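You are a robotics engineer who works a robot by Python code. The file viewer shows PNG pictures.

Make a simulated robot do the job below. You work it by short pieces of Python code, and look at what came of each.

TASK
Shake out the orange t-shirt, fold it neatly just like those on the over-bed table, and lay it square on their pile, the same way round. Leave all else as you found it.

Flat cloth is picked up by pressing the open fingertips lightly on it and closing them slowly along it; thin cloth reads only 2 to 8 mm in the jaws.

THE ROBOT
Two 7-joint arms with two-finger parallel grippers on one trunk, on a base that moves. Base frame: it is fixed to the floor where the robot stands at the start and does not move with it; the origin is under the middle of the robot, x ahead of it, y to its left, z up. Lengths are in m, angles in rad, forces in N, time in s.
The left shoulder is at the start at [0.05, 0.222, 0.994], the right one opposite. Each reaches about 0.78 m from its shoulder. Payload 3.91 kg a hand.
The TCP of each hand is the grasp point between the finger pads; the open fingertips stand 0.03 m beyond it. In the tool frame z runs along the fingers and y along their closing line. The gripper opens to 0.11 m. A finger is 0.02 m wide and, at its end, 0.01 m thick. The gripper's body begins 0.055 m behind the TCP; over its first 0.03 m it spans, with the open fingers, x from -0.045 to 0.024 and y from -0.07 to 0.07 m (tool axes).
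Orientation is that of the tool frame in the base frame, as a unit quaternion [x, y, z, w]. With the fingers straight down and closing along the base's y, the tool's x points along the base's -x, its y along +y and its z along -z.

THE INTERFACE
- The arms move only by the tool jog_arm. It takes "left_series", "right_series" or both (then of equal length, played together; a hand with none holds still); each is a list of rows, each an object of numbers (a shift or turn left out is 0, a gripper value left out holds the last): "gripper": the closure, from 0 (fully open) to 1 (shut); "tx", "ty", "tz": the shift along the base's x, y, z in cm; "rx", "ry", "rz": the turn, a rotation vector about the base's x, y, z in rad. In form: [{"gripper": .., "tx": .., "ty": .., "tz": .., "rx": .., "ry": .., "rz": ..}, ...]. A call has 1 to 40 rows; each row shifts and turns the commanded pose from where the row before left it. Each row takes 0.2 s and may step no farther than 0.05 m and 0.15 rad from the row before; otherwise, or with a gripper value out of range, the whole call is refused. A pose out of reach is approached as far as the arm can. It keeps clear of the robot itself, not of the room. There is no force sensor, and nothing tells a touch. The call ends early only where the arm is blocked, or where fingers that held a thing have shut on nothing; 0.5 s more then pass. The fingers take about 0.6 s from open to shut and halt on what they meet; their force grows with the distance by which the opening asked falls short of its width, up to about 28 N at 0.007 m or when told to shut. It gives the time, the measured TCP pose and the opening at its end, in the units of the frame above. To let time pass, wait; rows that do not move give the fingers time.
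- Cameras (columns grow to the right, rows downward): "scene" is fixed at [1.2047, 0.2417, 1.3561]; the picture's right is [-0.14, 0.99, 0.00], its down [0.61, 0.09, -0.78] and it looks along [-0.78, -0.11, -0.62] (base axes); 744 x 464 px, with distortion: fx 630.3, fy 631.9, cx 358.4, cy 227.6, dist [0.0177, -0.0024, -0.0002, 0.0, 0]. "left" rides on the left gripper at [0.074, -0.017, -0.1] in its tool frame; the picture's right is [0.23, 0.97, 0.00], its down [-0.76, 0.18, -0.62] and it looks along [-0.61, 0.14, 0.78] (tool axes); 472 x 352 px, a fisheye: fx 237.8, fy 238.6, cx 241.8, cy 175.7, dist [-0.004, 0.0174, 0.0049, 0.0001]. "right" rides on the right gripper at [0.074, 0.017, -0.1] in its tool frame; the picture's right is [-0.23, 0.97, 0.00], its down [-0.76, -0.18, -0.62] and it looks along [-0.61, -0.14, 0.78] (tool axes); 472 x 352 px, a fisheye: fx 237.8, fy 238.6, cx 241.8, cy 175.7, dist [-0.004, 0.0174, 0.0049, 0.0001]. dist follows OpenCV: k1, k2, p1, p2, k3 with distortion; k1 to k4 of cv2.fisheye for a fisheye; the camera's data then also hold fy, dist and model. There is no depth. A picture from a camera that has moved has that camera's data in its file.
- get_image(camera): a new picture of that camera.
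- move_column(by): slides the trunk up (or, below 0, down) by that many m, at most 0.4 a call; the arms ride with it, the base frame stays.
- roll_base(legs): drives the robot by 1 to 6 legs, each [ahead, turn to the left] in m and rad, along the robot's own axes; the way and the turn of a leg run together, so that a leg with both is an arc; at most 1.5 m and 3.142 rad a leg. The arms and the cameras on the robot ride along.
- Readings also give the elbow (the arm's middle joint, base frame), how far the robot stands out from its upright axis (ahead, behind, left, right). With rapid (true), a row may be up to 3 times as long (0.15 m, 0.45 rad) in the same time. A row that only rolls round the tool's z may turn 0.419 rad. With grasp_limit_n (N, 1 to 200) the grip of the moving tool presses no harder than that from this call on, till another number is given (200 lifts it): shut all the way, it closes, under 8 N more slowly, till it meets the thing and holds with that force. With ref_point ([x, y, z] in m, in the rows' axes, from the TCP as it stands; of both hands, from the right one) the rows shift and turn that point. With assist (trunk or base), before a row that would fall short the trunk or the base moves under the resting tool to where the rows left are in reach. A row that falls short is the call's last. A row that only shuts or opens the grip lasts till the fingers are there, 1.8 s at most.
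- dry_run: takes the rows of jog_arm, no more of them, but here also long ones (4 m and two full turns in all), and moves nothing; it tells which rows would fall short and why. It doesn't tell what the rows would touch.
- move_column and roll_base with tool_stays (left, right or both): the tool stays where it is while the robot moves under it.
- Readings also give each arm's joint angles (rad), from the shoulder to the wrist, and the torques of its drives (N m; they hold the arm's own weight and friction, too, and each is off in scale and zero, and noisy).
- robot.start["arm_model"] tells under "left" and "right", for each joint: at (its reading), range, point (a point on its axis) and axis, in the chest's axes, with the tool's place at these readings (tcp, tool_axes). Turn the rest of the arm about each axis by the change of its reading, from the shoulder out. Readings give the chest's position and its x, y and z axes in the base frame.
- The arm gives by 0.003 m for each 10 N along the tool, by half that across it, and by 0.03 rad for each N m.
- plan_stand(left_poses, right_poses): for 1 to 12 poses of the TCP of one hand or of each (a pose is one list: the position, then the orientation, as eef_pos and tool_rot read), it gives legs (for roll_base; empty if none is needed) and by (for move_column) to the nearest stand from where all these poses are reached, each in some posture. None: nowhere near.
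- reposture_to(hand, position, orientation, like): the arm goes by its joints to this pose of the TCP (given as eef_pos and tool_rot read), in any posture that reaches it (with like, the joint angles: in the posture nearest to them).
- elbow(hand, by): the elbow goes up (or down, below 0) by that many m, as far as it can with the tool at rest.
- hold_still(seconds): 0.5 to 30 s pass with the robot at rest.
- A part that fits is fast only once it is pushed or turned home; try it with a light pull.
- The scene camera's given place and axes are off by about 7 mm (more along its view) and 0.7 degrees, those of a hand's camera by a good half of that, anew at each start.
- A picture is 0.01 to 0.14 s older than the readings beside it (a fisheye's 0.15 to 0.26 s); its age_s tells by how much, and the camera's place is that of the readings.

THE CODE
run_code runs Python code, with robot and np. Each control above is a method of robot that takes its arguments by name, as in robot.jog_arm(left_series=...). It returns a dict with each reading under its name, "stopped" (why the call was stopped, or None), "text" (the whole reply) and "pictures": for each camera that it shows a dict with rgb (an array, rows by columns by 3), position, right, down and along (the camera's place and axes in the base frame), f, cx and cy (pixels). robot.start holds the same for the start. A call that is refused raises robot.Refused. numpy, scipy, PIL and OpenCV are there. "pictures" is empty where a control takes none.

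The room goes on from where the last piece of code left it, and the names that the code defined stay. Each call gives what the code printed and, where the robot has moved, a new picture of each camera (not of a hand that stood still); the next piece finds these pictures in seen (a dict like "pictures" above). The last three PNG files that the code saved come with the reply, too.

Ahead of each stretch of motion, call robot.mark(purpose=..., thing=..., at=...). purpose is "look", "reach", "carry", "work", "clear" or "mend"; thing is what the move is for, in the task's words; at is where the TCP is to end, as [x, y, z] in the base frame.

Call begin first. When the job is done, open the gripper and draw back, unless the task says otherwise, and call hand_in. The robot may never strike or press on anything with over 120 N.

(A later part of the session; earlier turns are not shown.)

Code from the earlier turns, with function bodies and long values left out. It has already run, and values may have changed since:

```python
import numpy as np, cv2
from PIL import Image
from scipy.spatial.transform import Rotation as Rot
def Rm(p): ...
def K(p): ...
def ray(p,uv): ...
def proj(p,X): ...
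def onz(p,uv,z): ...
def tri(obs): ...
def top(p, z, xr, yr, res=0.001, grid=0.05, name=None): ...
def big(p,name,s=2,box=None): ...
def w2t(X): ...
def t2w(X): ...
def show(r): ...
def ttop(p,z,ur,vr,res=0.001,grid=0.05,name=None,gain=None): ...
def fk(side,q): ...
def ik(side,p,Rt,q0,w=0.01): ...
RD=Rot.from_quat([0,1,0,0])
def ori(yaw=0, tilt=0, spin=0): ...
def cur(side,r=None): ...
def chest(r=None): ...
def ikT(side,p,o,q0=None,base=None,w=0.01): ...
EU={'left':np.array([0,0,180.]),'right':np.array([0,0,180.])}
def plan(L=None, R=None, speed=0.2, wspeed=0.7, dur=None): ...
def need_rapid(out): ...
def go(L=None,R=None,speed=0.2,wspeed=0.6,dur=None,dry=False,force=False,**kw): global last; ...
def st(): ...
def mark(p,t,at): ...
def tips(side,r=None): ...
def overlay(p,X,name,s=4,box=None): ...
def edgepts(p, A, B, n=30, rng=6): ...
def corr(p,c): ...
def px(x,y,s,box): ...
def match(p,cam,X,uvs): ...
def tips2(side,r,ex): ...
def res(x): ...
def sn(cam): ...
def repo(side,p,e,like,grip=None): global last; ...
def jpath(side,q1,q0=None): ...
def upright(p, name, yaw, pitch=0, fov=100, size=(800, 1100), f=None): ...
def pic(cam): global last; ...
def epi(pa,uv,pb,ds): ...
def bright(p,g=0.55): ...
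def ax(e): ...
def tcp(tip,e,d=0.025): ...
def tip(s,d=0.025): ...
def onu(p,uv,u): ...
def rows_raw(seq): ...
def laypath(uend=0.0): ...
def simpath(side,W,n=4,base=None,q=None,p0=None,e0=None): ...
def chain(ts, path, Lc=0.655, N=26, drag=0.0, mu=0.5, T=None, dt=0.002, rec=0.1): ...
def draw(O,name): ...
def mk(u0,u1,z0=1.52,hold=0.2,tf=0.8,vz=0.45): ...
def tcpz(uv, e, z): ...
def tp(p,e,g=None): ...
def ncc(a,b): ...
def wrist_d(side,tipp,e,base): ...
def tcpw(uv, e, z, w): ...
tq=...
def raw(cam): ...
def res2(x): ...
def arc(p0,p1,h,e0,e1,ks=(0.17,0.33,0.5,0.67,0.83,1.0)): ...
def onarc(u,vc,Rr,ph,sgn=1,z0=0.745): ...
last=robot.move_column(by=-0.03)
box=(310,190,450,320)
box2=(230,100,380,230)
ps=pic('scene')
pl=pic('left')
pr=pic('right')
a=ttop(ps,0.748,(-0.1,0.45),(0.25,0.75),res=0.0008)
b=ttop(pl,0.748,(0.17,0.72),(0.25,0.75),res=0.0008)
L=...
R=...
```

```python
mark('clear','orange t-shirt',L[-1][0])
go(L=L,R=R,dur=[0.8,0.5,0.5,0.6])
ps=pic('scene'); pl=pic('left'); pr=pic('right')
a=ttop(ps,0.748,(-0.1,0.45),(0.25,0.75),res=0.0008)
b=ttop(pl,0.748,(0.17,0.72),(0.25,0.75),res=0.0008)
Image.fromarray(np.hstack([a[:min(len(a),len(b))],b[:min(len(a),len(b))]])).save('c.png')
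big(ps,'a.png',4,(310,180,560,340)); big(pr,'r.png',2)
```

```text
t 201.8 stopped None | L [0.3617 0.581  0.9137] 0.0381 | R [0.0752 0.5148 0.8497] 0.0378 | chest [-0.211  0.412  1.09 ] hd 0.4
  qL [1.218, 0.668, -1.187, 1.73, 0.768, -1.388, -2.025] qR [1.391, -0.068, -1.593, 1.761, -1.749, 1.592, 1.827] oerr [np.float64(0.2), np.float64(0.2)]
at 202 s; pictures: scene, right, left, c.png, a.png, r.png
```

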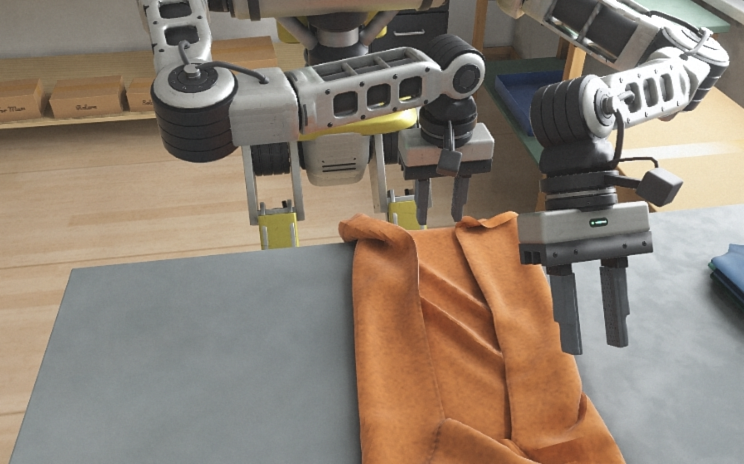

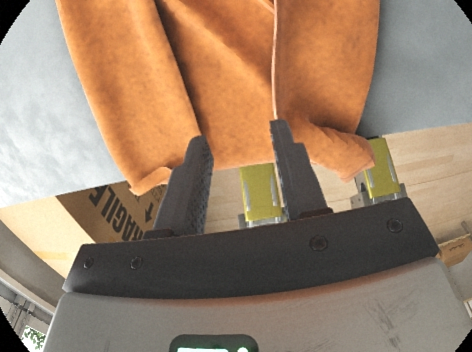

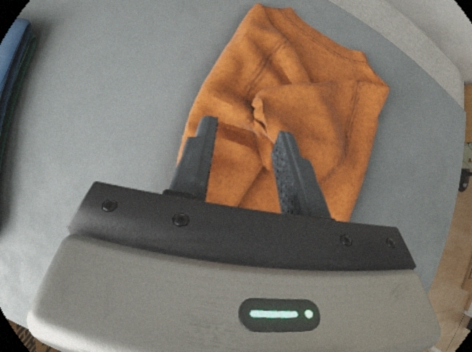

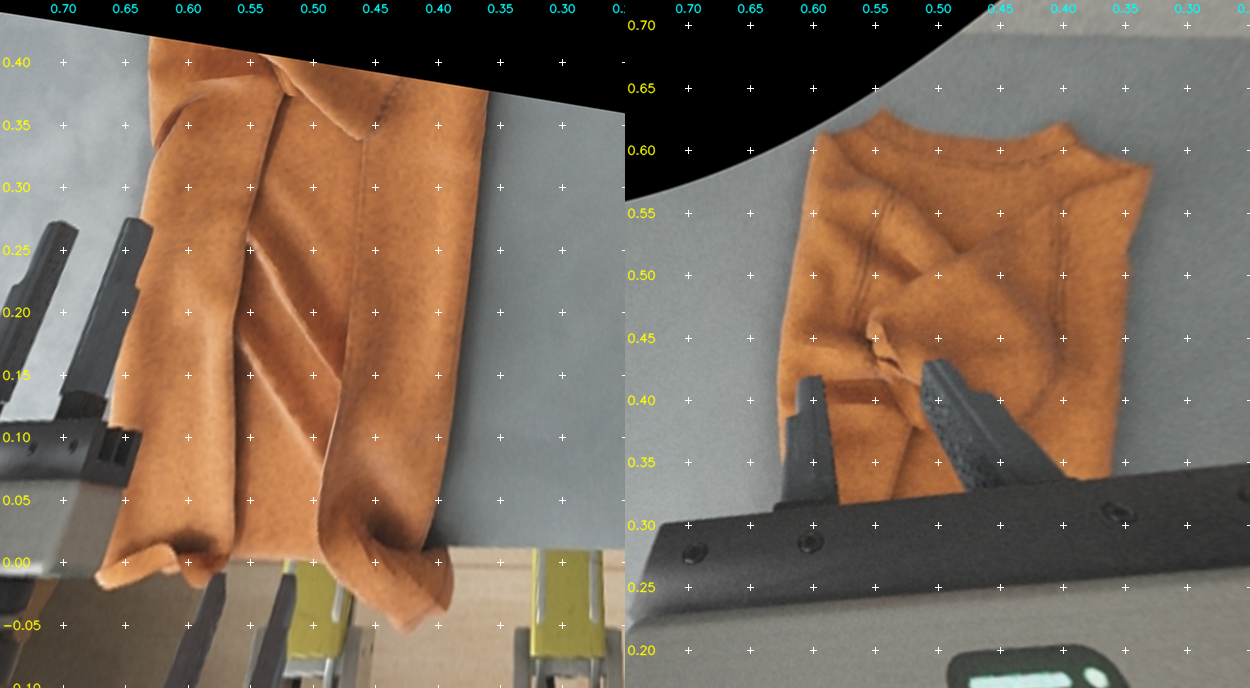

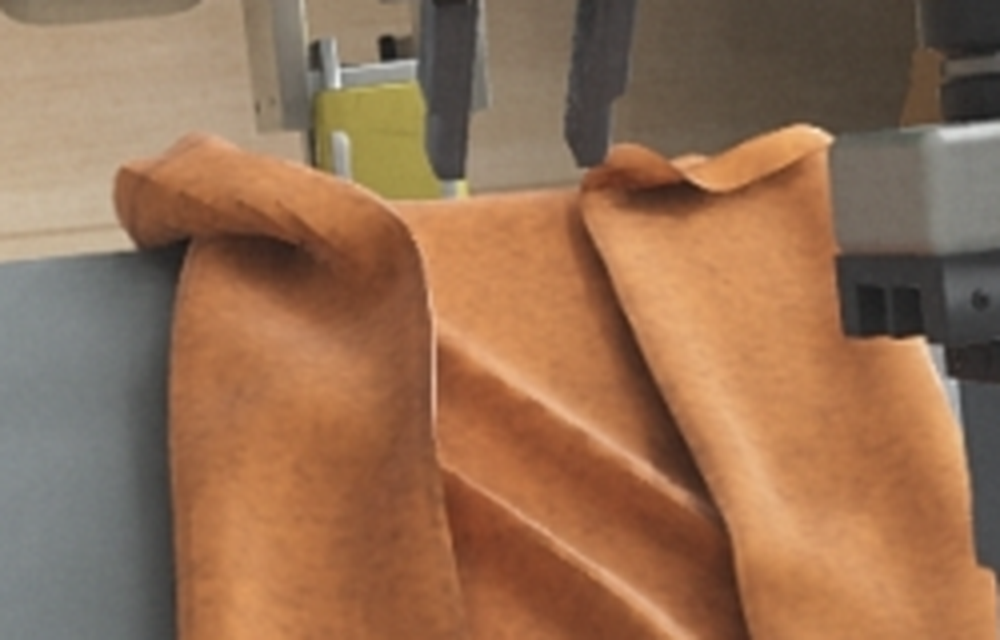

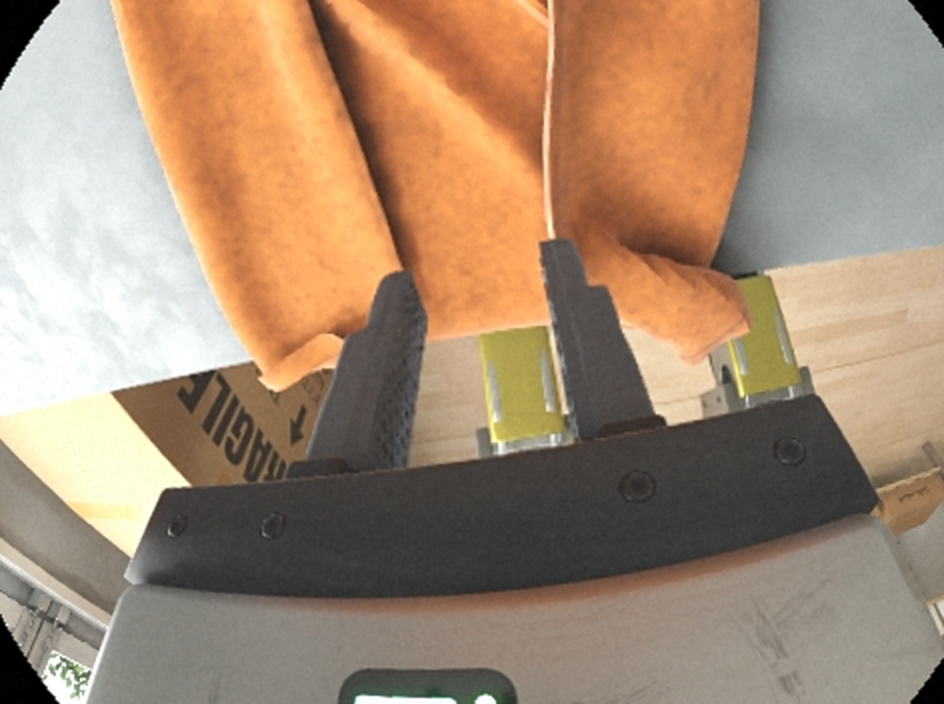

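```python
EU['right']=np.array([0.,0,0])
print(np.degrees((cur('right')[1]*ori(0,0,0).inv()).magnitude()))
L=[tq((0.2,0.61,0.85),(0,15,10),0.62),tq((0.075,0.622,0.785),(0,0,10),0.6),tq((0.04,0.624,0.756),(0,-4,10),0.6),tq((-0.005,0.626,0.752),(0,-8,10),0.6),tq((-0.026,0.626,0.735),(0,-10,10),0.6)]
R=[tq((0.085,0.46,0.82),(0,0,-5),0.8),tq((0.075,0.415,0.785),(0,0,-10),0.82),tq((0.045,0.410,0.758),(0,0,-12),0.82),tq((-0.005,0.424,0.753),(0,0,-15),0.82),tq((-0.035,0.448,0.73),(0,0,-20),0.82)]
go(L=L,R=R,dur=[1.0,0.8,0.5,0.6,0.5],dry=True)
simpath('left',L); simpath('right',R)
```

```text
0.1879622389095529
rows 17 max step 4.1 0.09 every row is in reach
left [0.192 0.61  0.879] [ 1.11  0.93 -1.14  2.18  1.13 -1.65 -1.83] 0.0 0.0 [0.014 0.863 1.012]
left [0.075 0.622 0.815] [ 0.92  1.08 -1.23  2.39  1.19 -1.61 -1.72] 0.0 0.0 [-0.034  0.889  1.   ]
left [0.042 0.624 0.786] [ 0.84  1.11 -1.3   2.42  1.13 -1.56 -1.7 ] 0.0 0.0 [-0.048  0.893  0.994]
left [-0.001  0.626  0.782] [ 0.78  1.14 -1.33  2.46  1.16 -1.56 -1.68] 0.0059 0.026 [-0.058  0.897  0.993]
left [-0.021  0.626  0.765] [ 0.72  1.14 -1.37  2.46  1.1  -1.53 -1.67] 0.0062 0.026 [-0.066  0.898  0.986]
right [0.085 0.46  0.85 ] [ 1.39  0.12 -1.59  1.92 -1.75  1.59  1.89] 0.0 0.0 [0.133 0.175 1.037]
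right [0.075 0.415 0.815] [ 1.33  0.27 -1.66  2.06 -1.85  1.54  1.98] 0.0 0.0 [0.123 0.131 1.018]
right [0.045 0.41  0.788] [ 1.27  0.27 -1.73  2.12 -1.95  1.52  2.1 ] 0.0 0.0 [0.118 0.131 0.999]
right [-0.005  0.424  0.783] [ 1.2   0.16 -1.77  2.19 -2.02  1.58  2.33] 0.0 0.0 [0.116 0.162 0.98 ]
right [-0.035  0.448  0.76 ] [ 1.11  0.05 -1.83  2.13 -2.1   1.59  2.49] 0.0 0.0 [0.105 0.196 0.954]
at 202 s; pictures: scene
```

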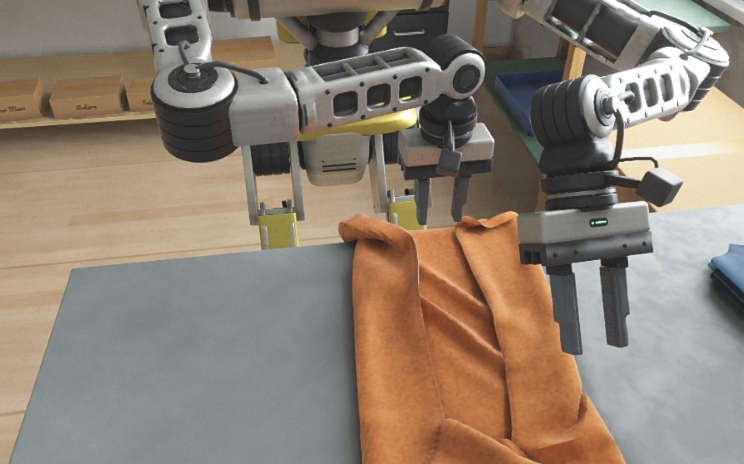

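```python
mark('work','orange t-shirt (smooth the hem ends)',R[-1][0])
go(L=L,R=R,dur=[1.0,0.8,0.5,0.6,0.5])
ps=pic('scene'); pl=pic('left'); pr=pic('right')
big(ps,'a.png',4,(310,180,560,340)); Image.fromarray(np.hstack([pl['rgb'],pr['rgb']])).resize((1652,616),Image.LANCZOS).save('r.png')
```

```text
t 205.8 stopped None | L [-0.0215  0.6251  0.7648] 0.044 | R [-0.0354  0.4482  0.76  ] 0.0199 | chest [-0.211  0.412  1.091] hd 0.4
  qL [0.709, 1.154, -1.375, 2.505, 1.054, -1.534, -1.635] qR [1.117, 0.045, -1.834, 2.126, -2.101, 1.59, 2.491] oerr [np.float64(0.4), np.float64(0.3)]
at 206 s; pictures: scene, right, left, a.png, r.png
```

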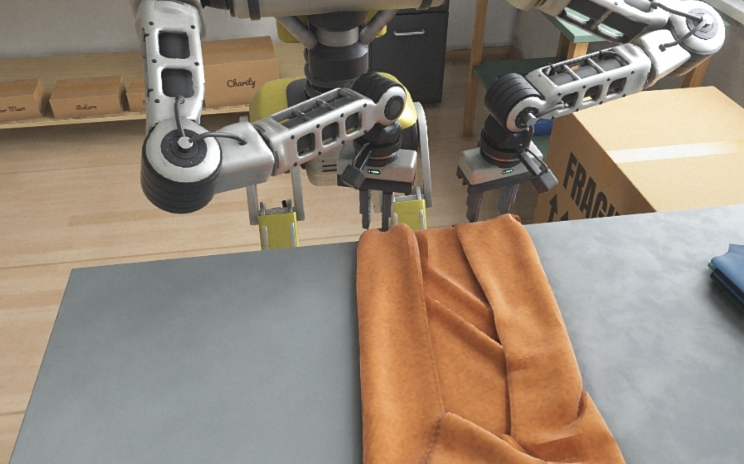

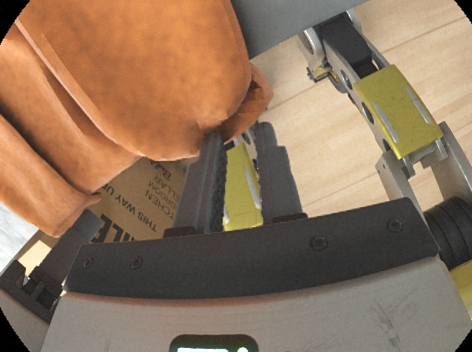

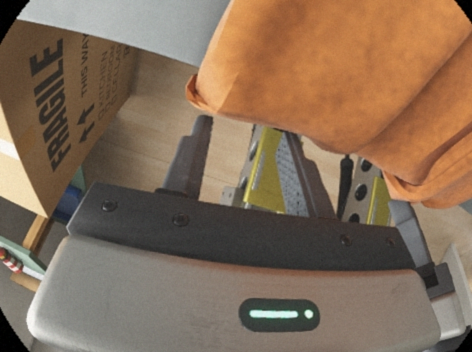

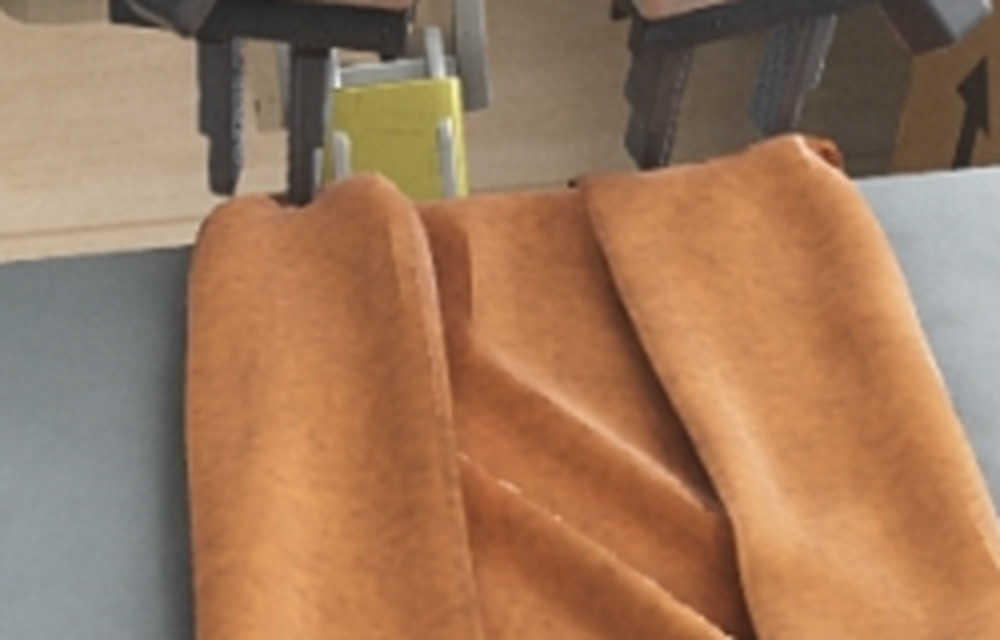

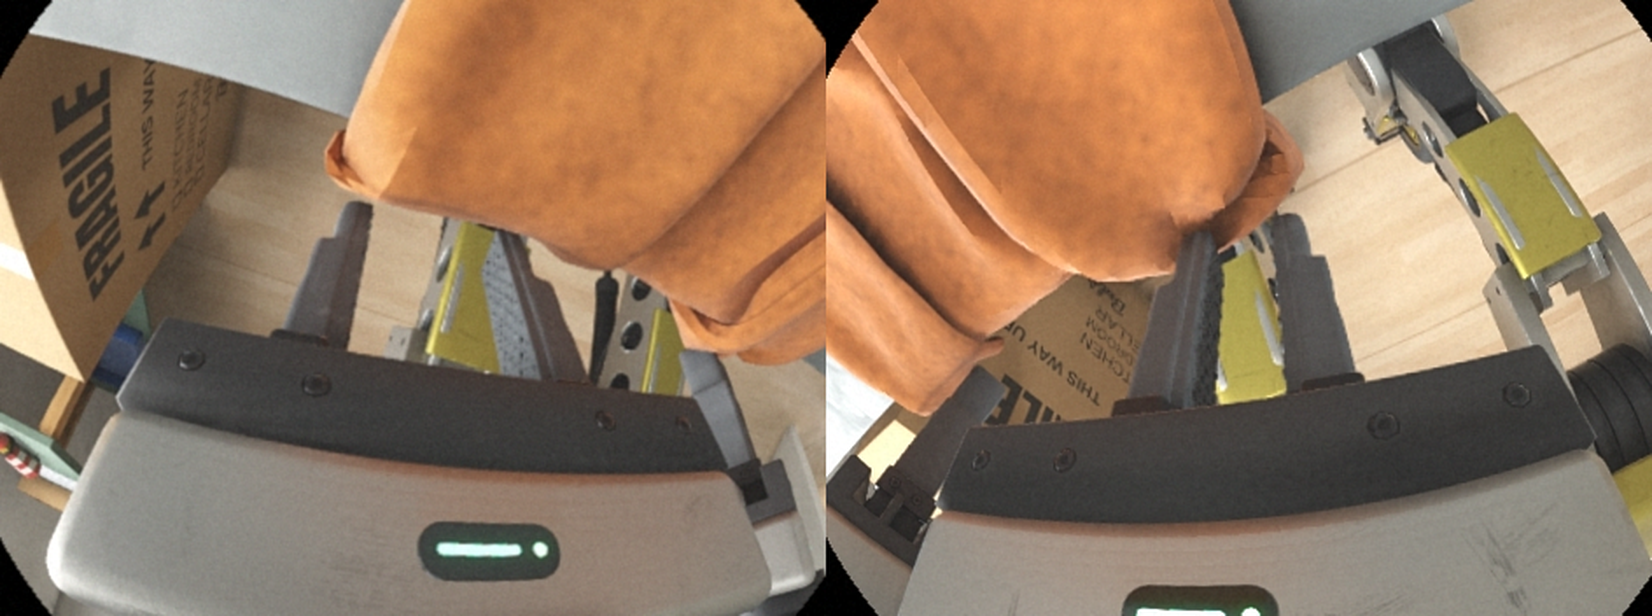

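```python
L=[tq((-0.030,0.626,0.765),(0,-10,10),0.6),tq((0.01,0.624,0.80),(0,-6,8),0.6),tq((0.12,0.616,0.80),(0,0,2),0.6),tq((0.165,0.612,0.765),(0,0,0),0.6),tq((0.166,0.612,0.7455),(0,0,0),0.6)]
R=[tq((-0.045,0.448,0.765),(0,0,-18),0.8),tq((0.0,0.444,0.805),(0,0,-12),0.76),tq((0.11,0.435,0.80),(0,0,-4),0.73),tq((0.150,0.430,0.765),(0,0,0),0.73),tq((0.151,0.430,0.7455),(0,0,0),0.73)]
go(L=L,R=R,dur=[0.4,0.4,0.6,0.5,0.5],dry=True)
mark('reach','orange t-shirt',L[-1][0])
go(L=L,R=R,dur=[0.4,0.4,0.6,0.5,0.5])
print(tip('left',0.03),tip('right',0.03))
ps=pic('scene'); pl=pic('left'); pr=pic('right')
Image.fromarray(np.hstack([pl['rgb'],pr['rgb']])).resize((1652,616),Image.LANCZOS).save('r.png')
```

```text
rows 12 max step 4.2 0.06 left hand would fall short: row 1, 2, 3 (row 1: joint 4 at its end (1 is at the shoulder); short by 0.008 m and 0.0 rad; another posture of the arm reaches the last pose; with assist the robot looks for a place from which the rows are in reach)
rows 12 max step 4.2 0.06 left hand would fall short: row 1, 2, 3 (row 1: joint 4 at its end (1 is at the shoulder); short by 0.008 m and 0.0 rad; another posture of the arm reaches the last pose; with assist the robot looks for a place from which the rows are in reach)
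[-0.02660719  0.62531608  0.73524433] [-0.03530998  0.44808226  0.7300003 ]
at 206 s; pictures: scene, r.png
```

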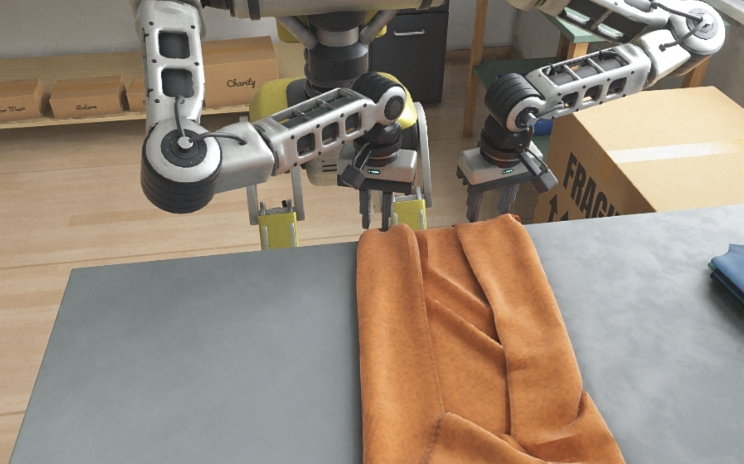

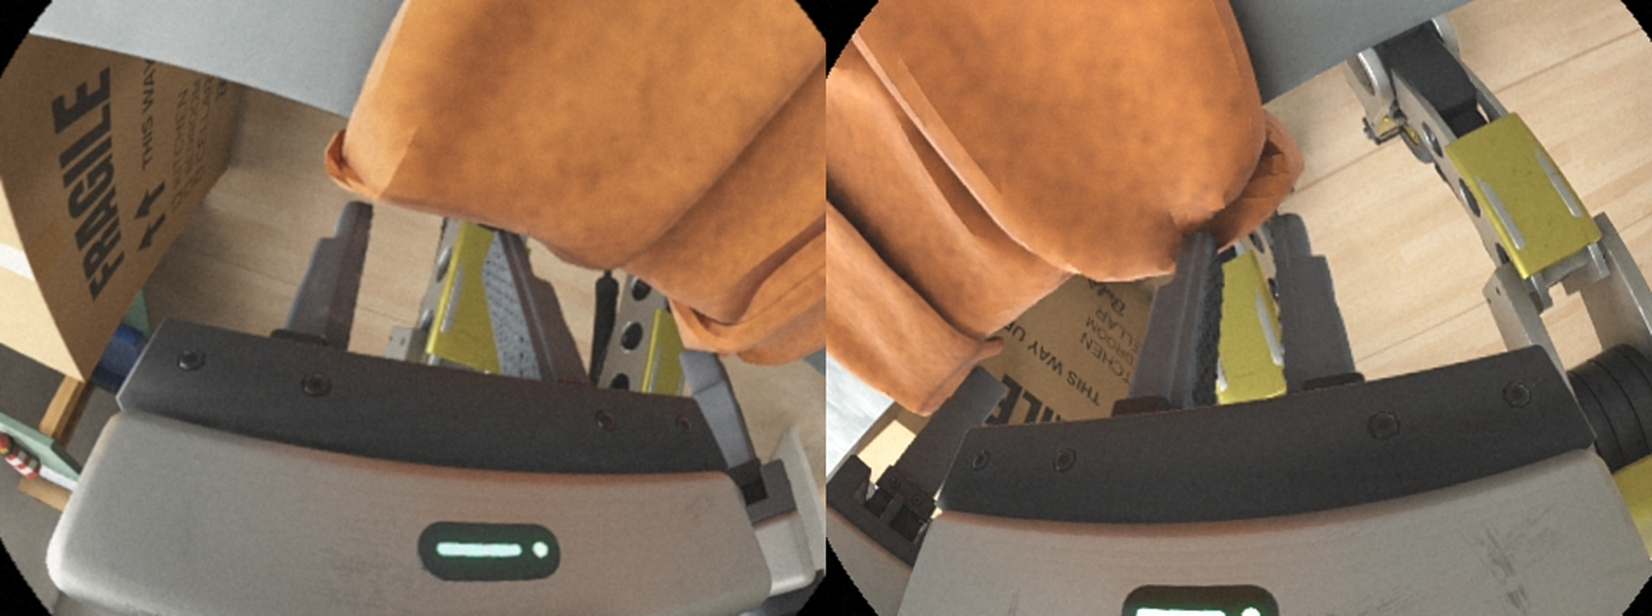

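```python
L=[tq((-0.028,0.626,0.765),(0,-17,10),0.6),tq((0.015,0.624,0.795),(0,-12,8),0.6),tq((0.12,0.616,0.795),(0,-2,2),0.6),tq((0.165,0.612,0.765),(0,0,0),0.6),tq((0.166,0.612,0.7455),(0,0,0),0.6)]
mark('reach','orange t-shirt',L[-1][0])
go(L=L,R=R,dur=[0.4,0.4,0.6,0.5,0.5])
print(tip('left',0.03),tip('right',0.03))
ps=pic('scene'); pl=pic('left'); pr=pic('right')
Image.fromarray(np.hstack([pl['rgb'],pr['rgb']])).resize((1652,616),Image.LANCZOS).save('r.png')
```

```text
t 209.6 stopped None | L [0.1673 0.6119 0.7754] 0.044 | R [0.1515 0.4302 0.7763] 0.0277 | chest [-0.211  0.412  1.091] hd 0.4
  qL [0.942, 0.878, -1.25, 1.986, 1.147, -1.564, -2.103] qR [1.258, 0.216, -1.644, 1.714, -1.894, 1.485, 1.527] oerr [np.float64(0.3), np.float64(0.4)]
[0.16717457 0.6118921  0.7454003 ] [0.15148828 0.4300277  0.74630054]
at 210 s; pictures: scene, right, left, r.png
```

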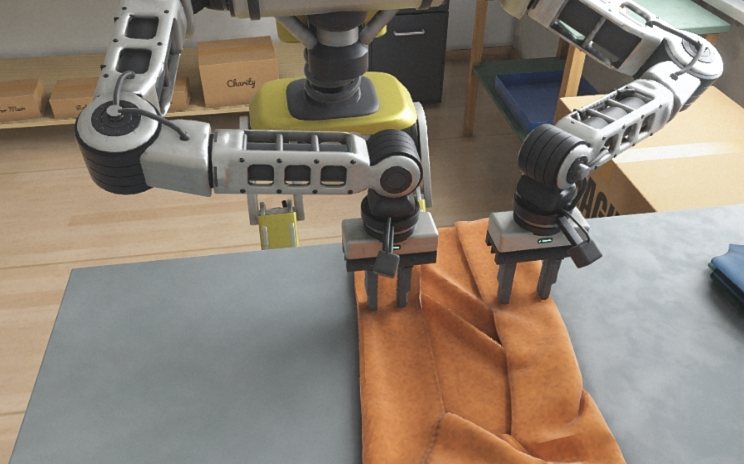

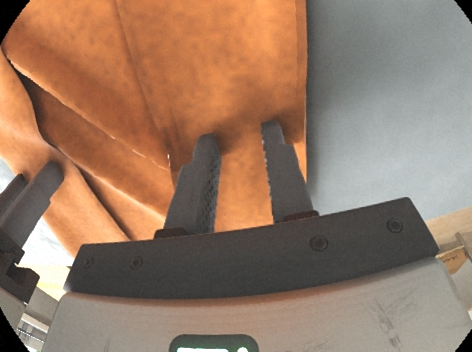

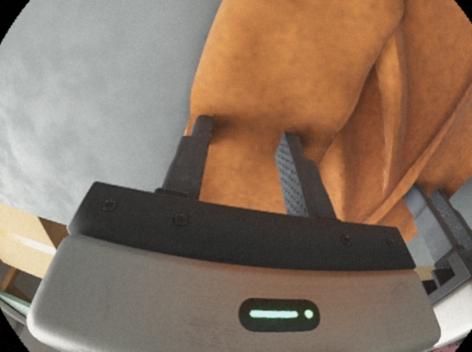

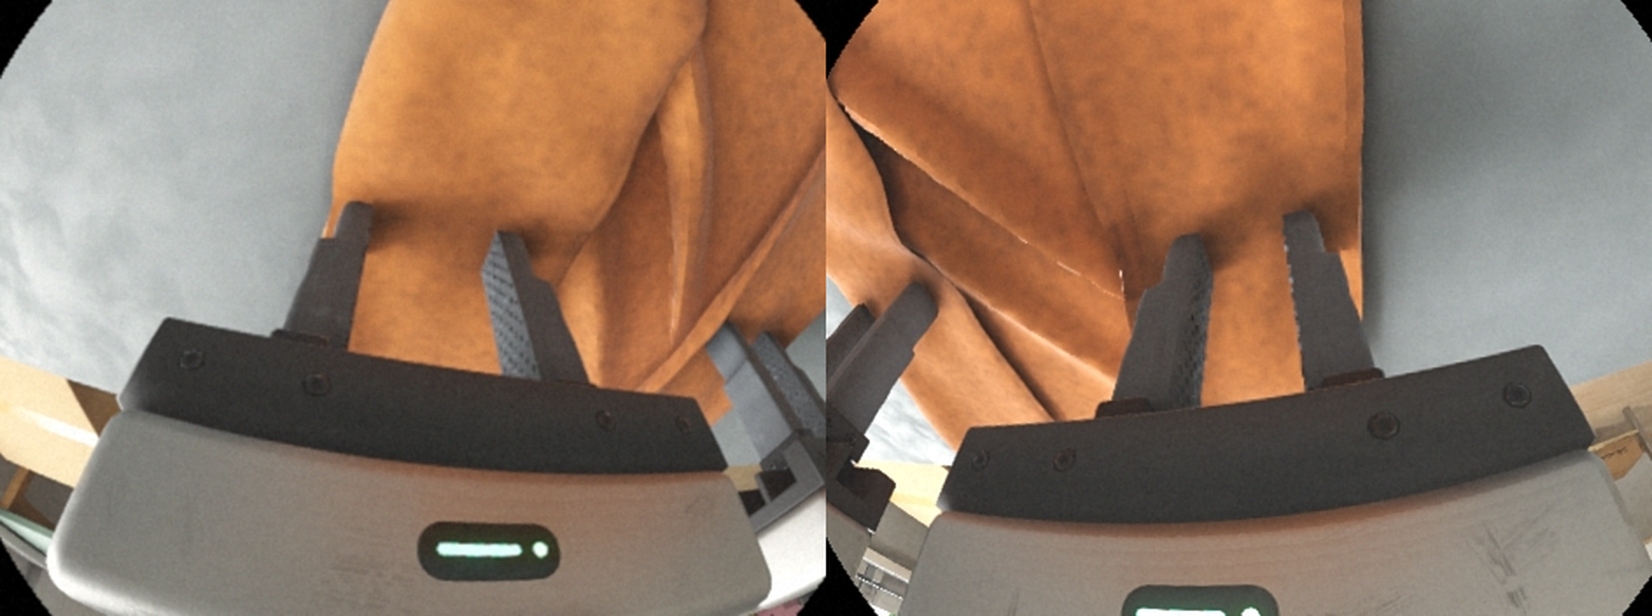

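```python
L=[tq((0.160,0.611,0.7443),(0,0,0)),tq((0.09,0.603,0.7443),(0,-1,1.5)),tq((0.028,0.595,0.7443),(0,-4,3))]
R=[tq((0.145,0.429,0.7453),(0,0,0)),tq((0.082,0.421,0.7453),(0,0,1.5)),tq((0.026,0.413,0.7453),(0,0,3))]
mark('work','orange t-shirt (slide it into reach)',L[-1][0])
go(L=L,R=R,dur=[0.4,0.8,0.9])
print(tip('left',0.03),tip('right',0.03))
ps=pic('scene'); pl=pic('left'); pr=pic('right')
a=ttop(ps,0.748,(-0.1,0.45),(0.25,0.75),res=0.0008,name='a.png')
Image.fromarray(np.hstack([pl['rgb'],pr['rgb']])).resize((1652,616),Image.LANCZOS).save('r.png')
```

```text
t 212.7 stopped None | L [0.0295 0.5955 0.7753] 0.044 | R [0.0263 0.4126 0.7754] 0.0274 | chest [-0.211  0.412  1.09 ] hd 0.4
  qL [0.803, 1.002, -1.34, 2.428, 1.051, -1.597, -1.716] qR [1.199, 0.251, -1.749, 2.147, -2.025, 1.541, 1.876] oerr [np.float64(0.4), np.float64(0.6)]
[0.02750421 0.5953213  0.74536354] [0.02628738 0.4127929  0.74540096]
at 214 s; pictures: scene, right, left, a.png, r.png
```

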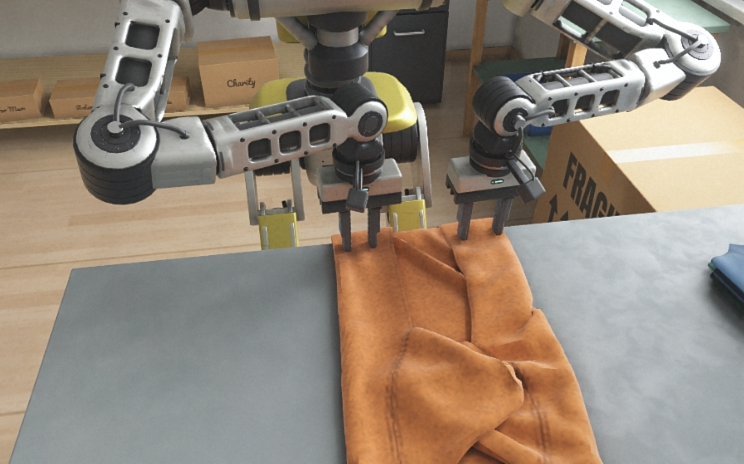

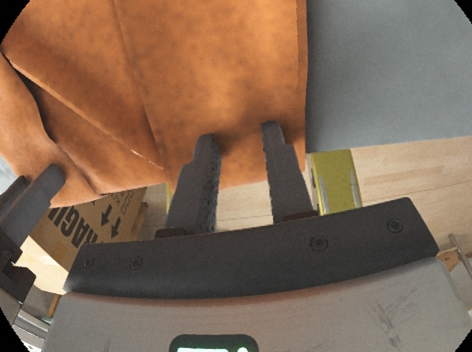

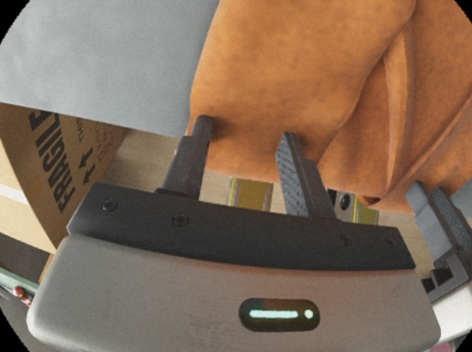

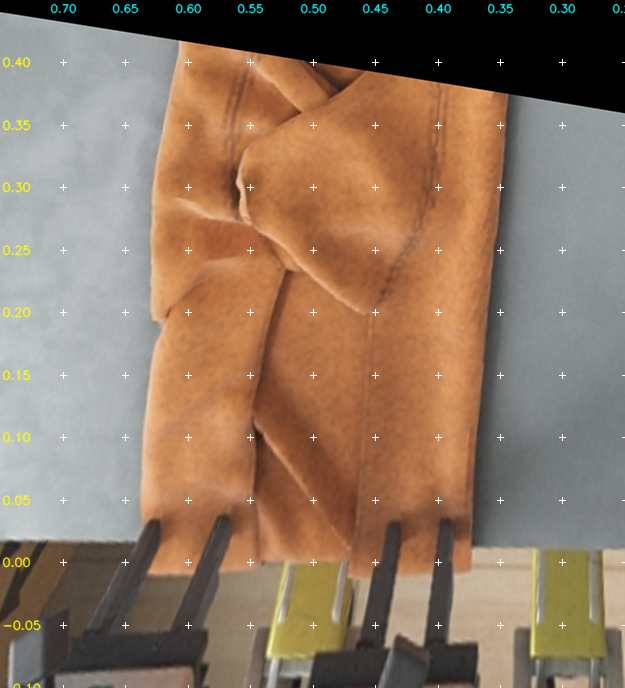

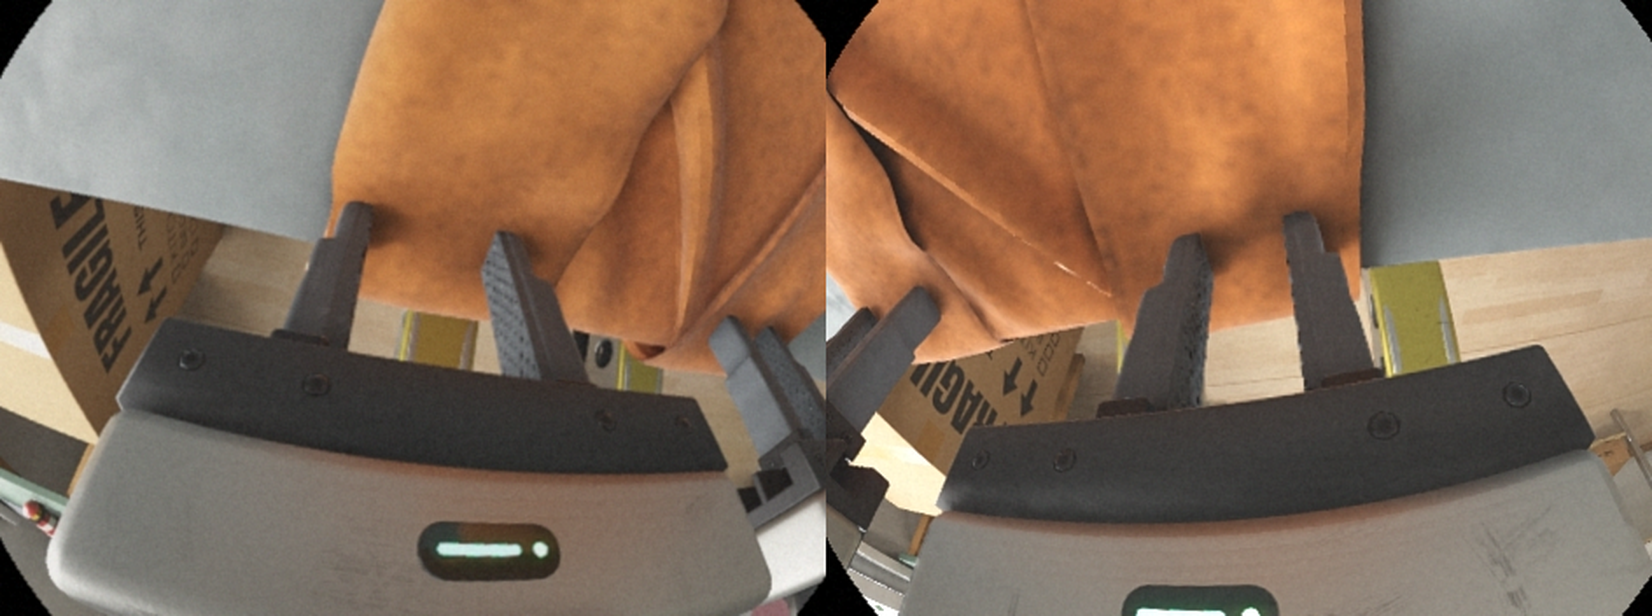

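```python
L=[tq((0.036,0.596,0.775),(-4,-7,10),0.6),tq((0.18,0.59,0.86),(-35,4,80),0.62),tq((0.415,0.578,0.935),(-70,20,180),0.64)]
simpath('left',L)
go(L=L,dur=[0.4,1.2,1.6],dry=True)
B=(-0.18,0.412,0.4,1.0)
print(wrist_d('left',(0.465,0.575,0.742),(-70,20,180),B),wrist_d('right',(0.455,0.36,0.742),(70,20,0),B))
print(last['stands out'],last['robot x, y, heading'])
```

```text
left [0.04  0.596 0.805] [ 0.88  0.98 -1.26  2.41  1.23 -1.69 -1.68] 0.0 0.0 [-0.018  0.871  0.978]
left [0.178 0.591 0.89 ] [ 1.1   0.83 -1.05  2.08  1.33 -1.79 -1.23] 0.0 0.0 [0.033 0.843 1.002]
left [0.411 0.588 0.963] [ 1.42  0.35 -0.92  0.82  1.31 -1.66 -0.84] 0.0 0.0 [0.122 0.722 1.061]
rows 16 max step 3.7 0.18 every row is in reach
0.572 0.57
[0.39, 0.29, 0.52, 0.34] [0.2602, 0.074, 0.298]
at 214 s; pictures: scene
```

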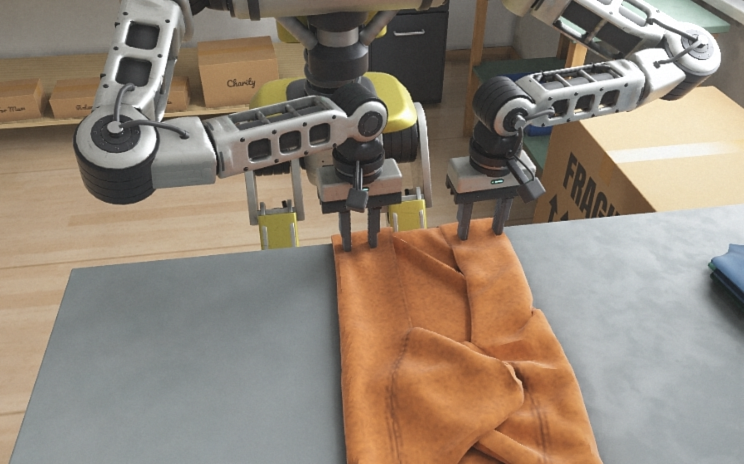

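```python
L=[tq((0.036,0.596,0.775),(-4,-7,10),0.6),tq((0.18,0.59,0.86),(-35,5,80),0.62),tq((0.41,0.578,0.94),(-70,25,180),0.64)]
mark('reach','orange t-shirt (left shoulder)',tcp((0.465,0.575,0.742),(-70,25,180),0.03))
go(L=L,dur=[0.4,1.4,2.0])
pl=pic('left'); pl_a=pl
big(pl,'l.png',2)
ttop(pl,0.746,(0.25,0.6),(0.25,0.7),res=0.0006,name='a.png');
```

```text
t 218.0 stopped None | L [0.4053 0.5895 0.9661] 0.0409 | R [0.0256 0.4123 0.7754] 0.0294 | chest [-0.211  0.412  1.09 ] hd 0.4
  qL [1.367, 0.405, -0.85, 0.916, 1.339, -1.642, -0.817] qR [1.197, 0.253, -1.747, 2.143, -2.016, 1.543, 1.873] oerr [np.float64(0.2), np.float64(0.6)]
at 218 s; pictures: scene, left, l.png, a.png
```

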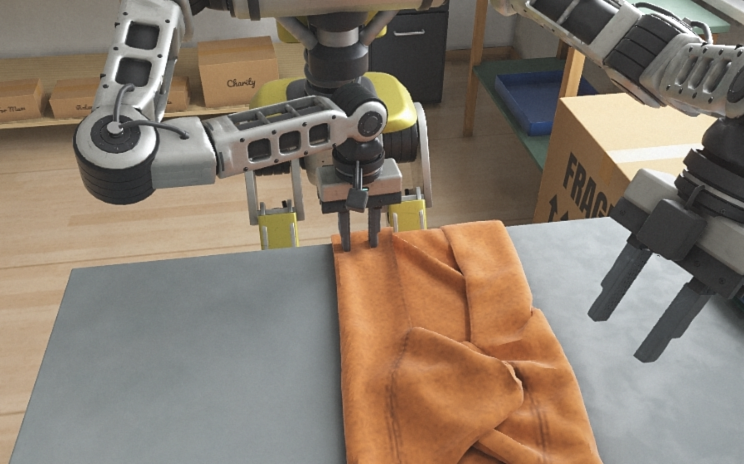

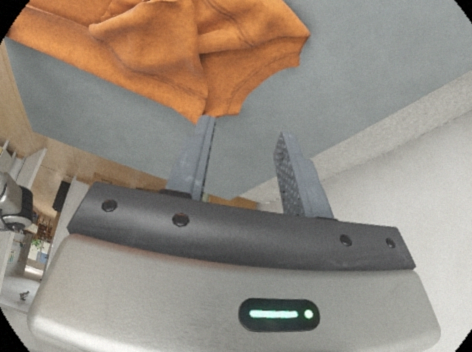

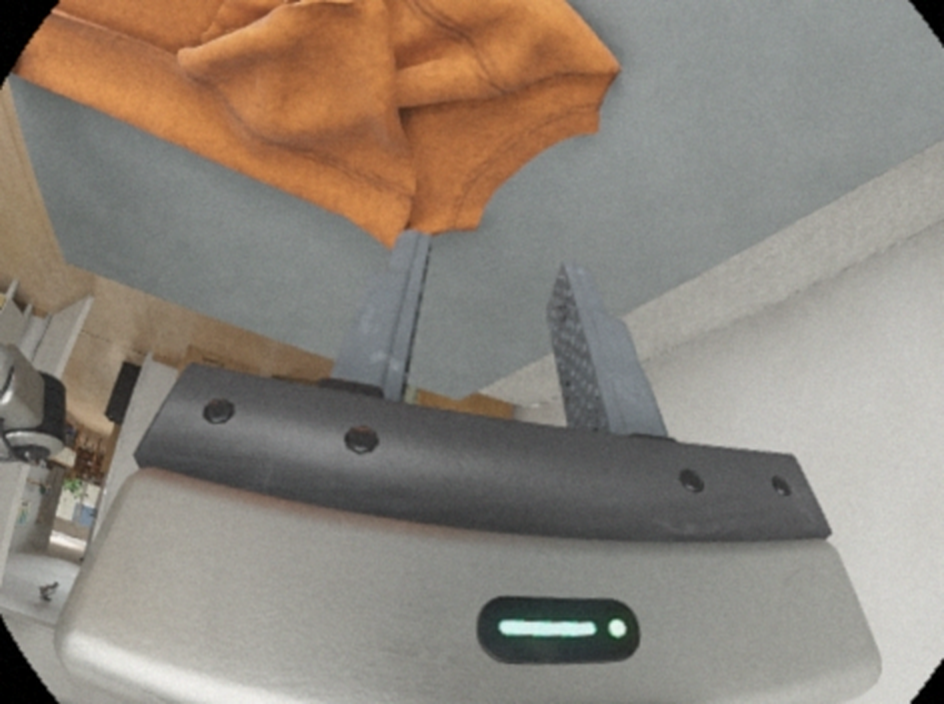

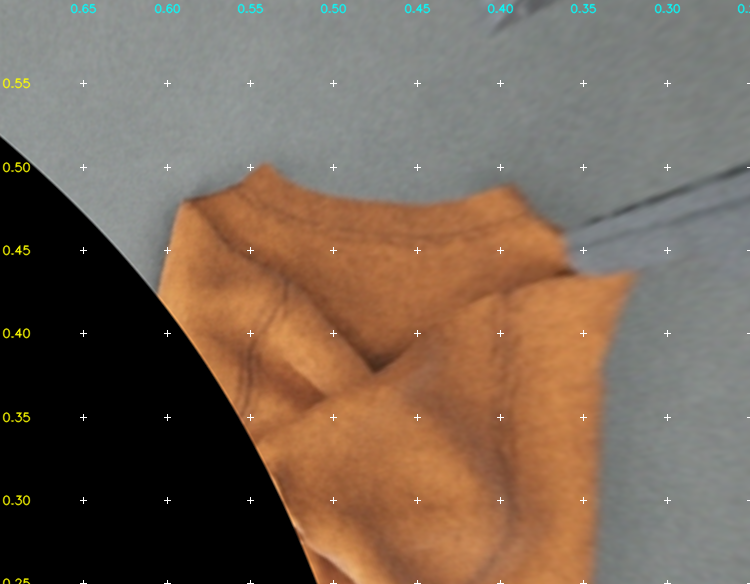

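```python
last=robot.roll_base(legs=[[0.035,0.0]],tool_stays='right'); st()
print(tip('right',0.03))
if not last['stopped']:
    last=robot.move_column(by=-0.10,tool_stays='right'); st()
print(tip('left',0.03),tip('right',0.03))
pl=pic('left'); ps=pic('scene')
big(pl,'l.png',2); big(ps,'s.png',2)
ttop(pl,0.746,(0.25,0.6),(0.25,0.7),res=0.0006,name='a.png');
```

```text
t 219.6 stopped None | L [0.4416 0.5897 0.9654] 0.0409 | R [0.0265 0.4124 0.7753] 0.0294 | chest [-0.175  0.412  1.09 ] hd 0.3
  qL [1.367, 0.405, -0.85, 0.916, 1.339, -1.642, -0.817] qR [1.161, 0.213, -1.778, 2.222, -2.059, 1.583, 1.99] oerr [np.float64(0.2), np.float64(0.8)]
[0.02623405 0.41252634 0.74530174]
t 222.0 stopped None | L [0.4403 0.5896 0.866 ] 0.0409 | R [0.0257 0.4121 0.7766] 0.0294 | chest [-0.176  0.412  0.99 ] hd -0.1
  qL [1.367, 0.407, -0.852, 0.918, 1.342, -1.641, -0.815] qR [1.321, 0.168, -1.51, 2.327, -1.738, 1.744, 2.08] oerr [np.float64(0.2), np.float64(0.6)]
[0.44461718 0.57766527 0.83883342] [0.02553904 0.41223475 0.74660078]
at 222 s; pictures: scene, left, l.png, s.png, a.png
```

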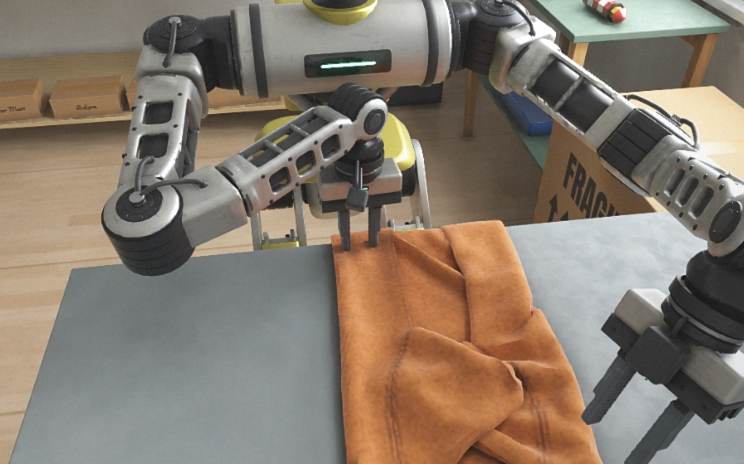

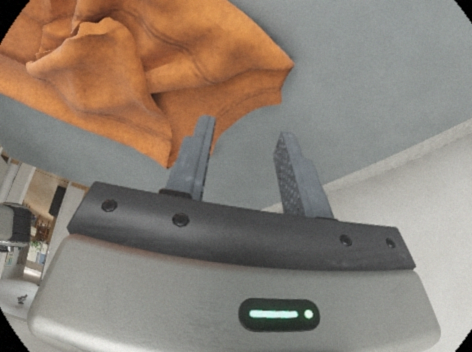

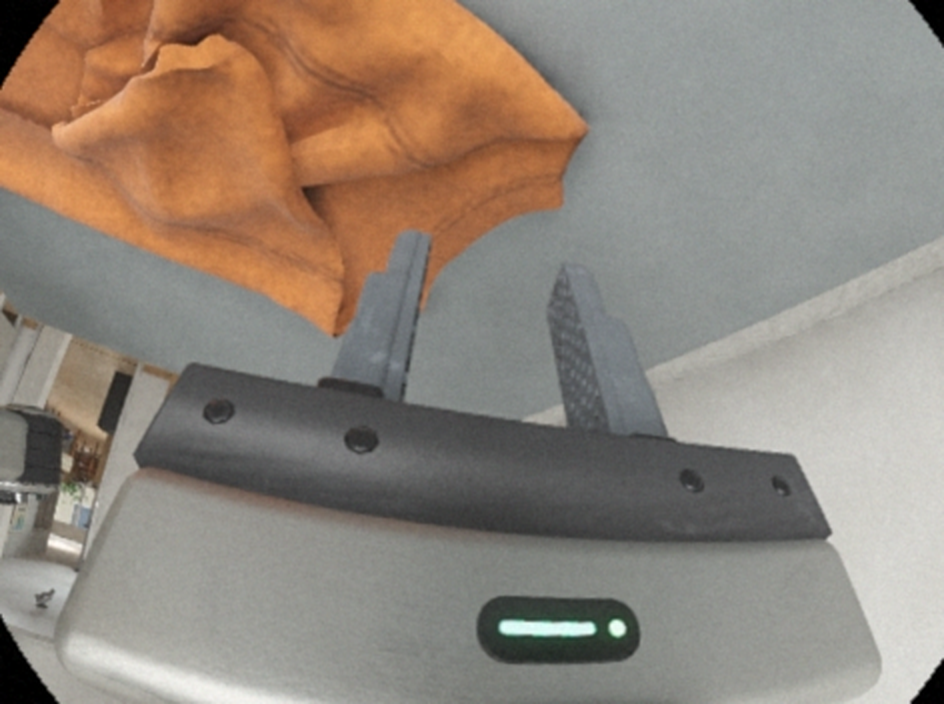

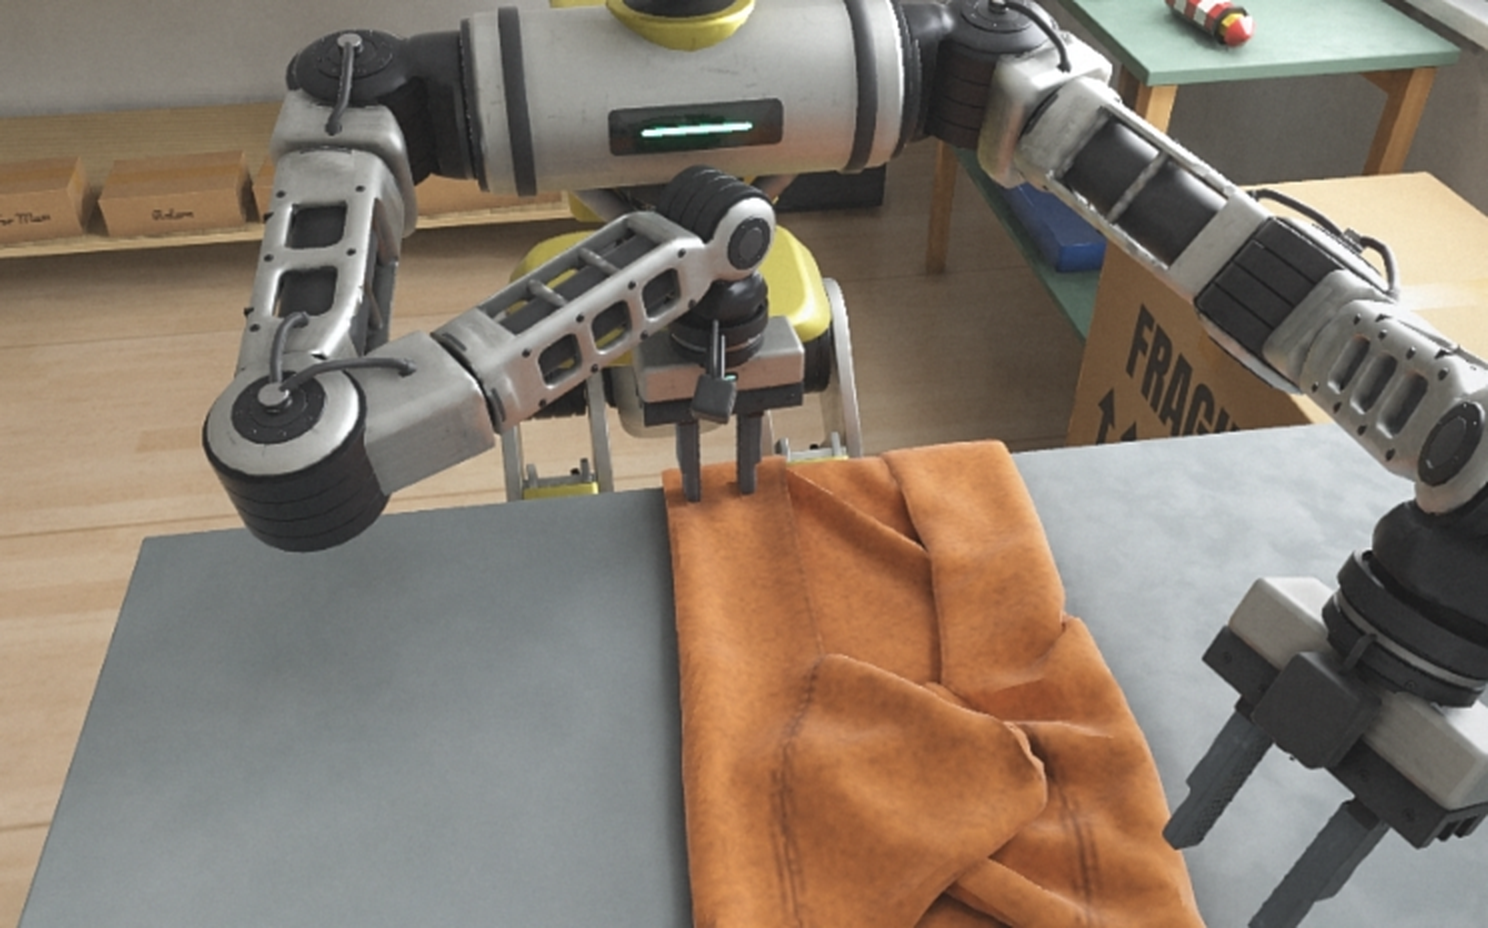

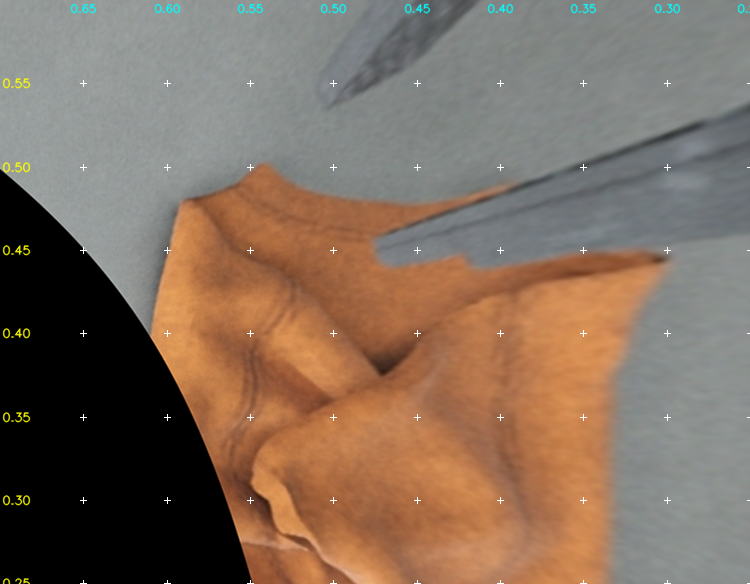

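```python
def toEU(R,near=None):
    a,b,c=(R*RD.inv()).as_euler('ZYZ',degrees=True); e=np.array([a+180,b,c])
    if near is not None:
        for i in (0,2): e[i]+=360*np.round((near[i]-e[i])/360)
    assert (ori(*e)*R.inv()).magnitude()<1e-6
    return e
def corners(p,e,w):
    o=ori(*e); out={}
    for sy in (-1,1):
        out[sy]=np.array([p+o.apply([sx*0.01,sy*(w/2+t),0.03]) for sx in(-1,1) for t in (0,0.01)]).round(4)
    return out
def hd(a): return np.array([np.cos(np.radians(a)),np.sin(np.radians(a)),0])
def pinchpose(low,zmid,yaw,tilt,spin,closehd,dip):
    # low: (u,v) of the middle between the low fingertip edges; dip: deg by which the far finger is lower
    c=hd(closehd); R=Rot.from_rotvec(np.cross([0,0,1.],c)*np.radians(dip))*ori(yaw,tilt,spin)
    e=toEU(R,(yaw,tilt,spin)); x=R.apply([1.,0,0]); x=x if x[2]>0 else -x
    return np.array([low[0],low[1],zmid])+0.01*x-0.03*R.apply([0,0,1.]),e
pL,eL=pinchpose((0.4685,0.5755),0.7433,-62,27,180,28,4.5)
print(pL,eL,corners(pL,eL,0.04))
for n,a_,b_ in [('Rc',(392,246),(335,338)),('Lc',(620,70),(587,130)),('Lt',(598,132),(562,207))]:
    r=tri([(pl_a,(a_[0]/2-0.5,a_[1]/2-0.5)),(pl,(b_[0]/2-0.5,b_[1]/2-0.5))]); print(n,np.round(w2t(r[0]),3),r[1])
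go(L=[(pL+[0,0,0.025],eL,0.64),(pL,eL,0.64)],dur=[1.0,0.6],dry=True)
```

```text
[0.4684552  0.58081019 0.77447371] [-70.75391362  27.34461179 189.83479167] {-1: array([[0.4599, 0.5507, 0.7539],
       [0.4511, 0.5461, 0.7547],
       [0.4509, 0.5661, 0.7449],
       [0.4421, 0.5615, 0.7457]]), 1: array([[0.4951, 0.5695, 0.7508],
       [0.5039, 0.5741, 0.75  ],
       [0.4861, 0.5849, 0.7417],
       [0.4949, 0.5895, 0.7409]])}
Rc [0.432 0.357 0.773] [array([2.1, 1.4]), array([-2.5, -1.5])]
Lc [0.48  0.589 0.745] [array([-0., -0.]), array([0., 0.])]
Lt [0.504 0.54  0.743] [array([0.2, 0.1]), array([-0.2, -0.1])]
rows 8 max step 1.8 0.04 every row is in reach
at 222 s; pictures: scene
```

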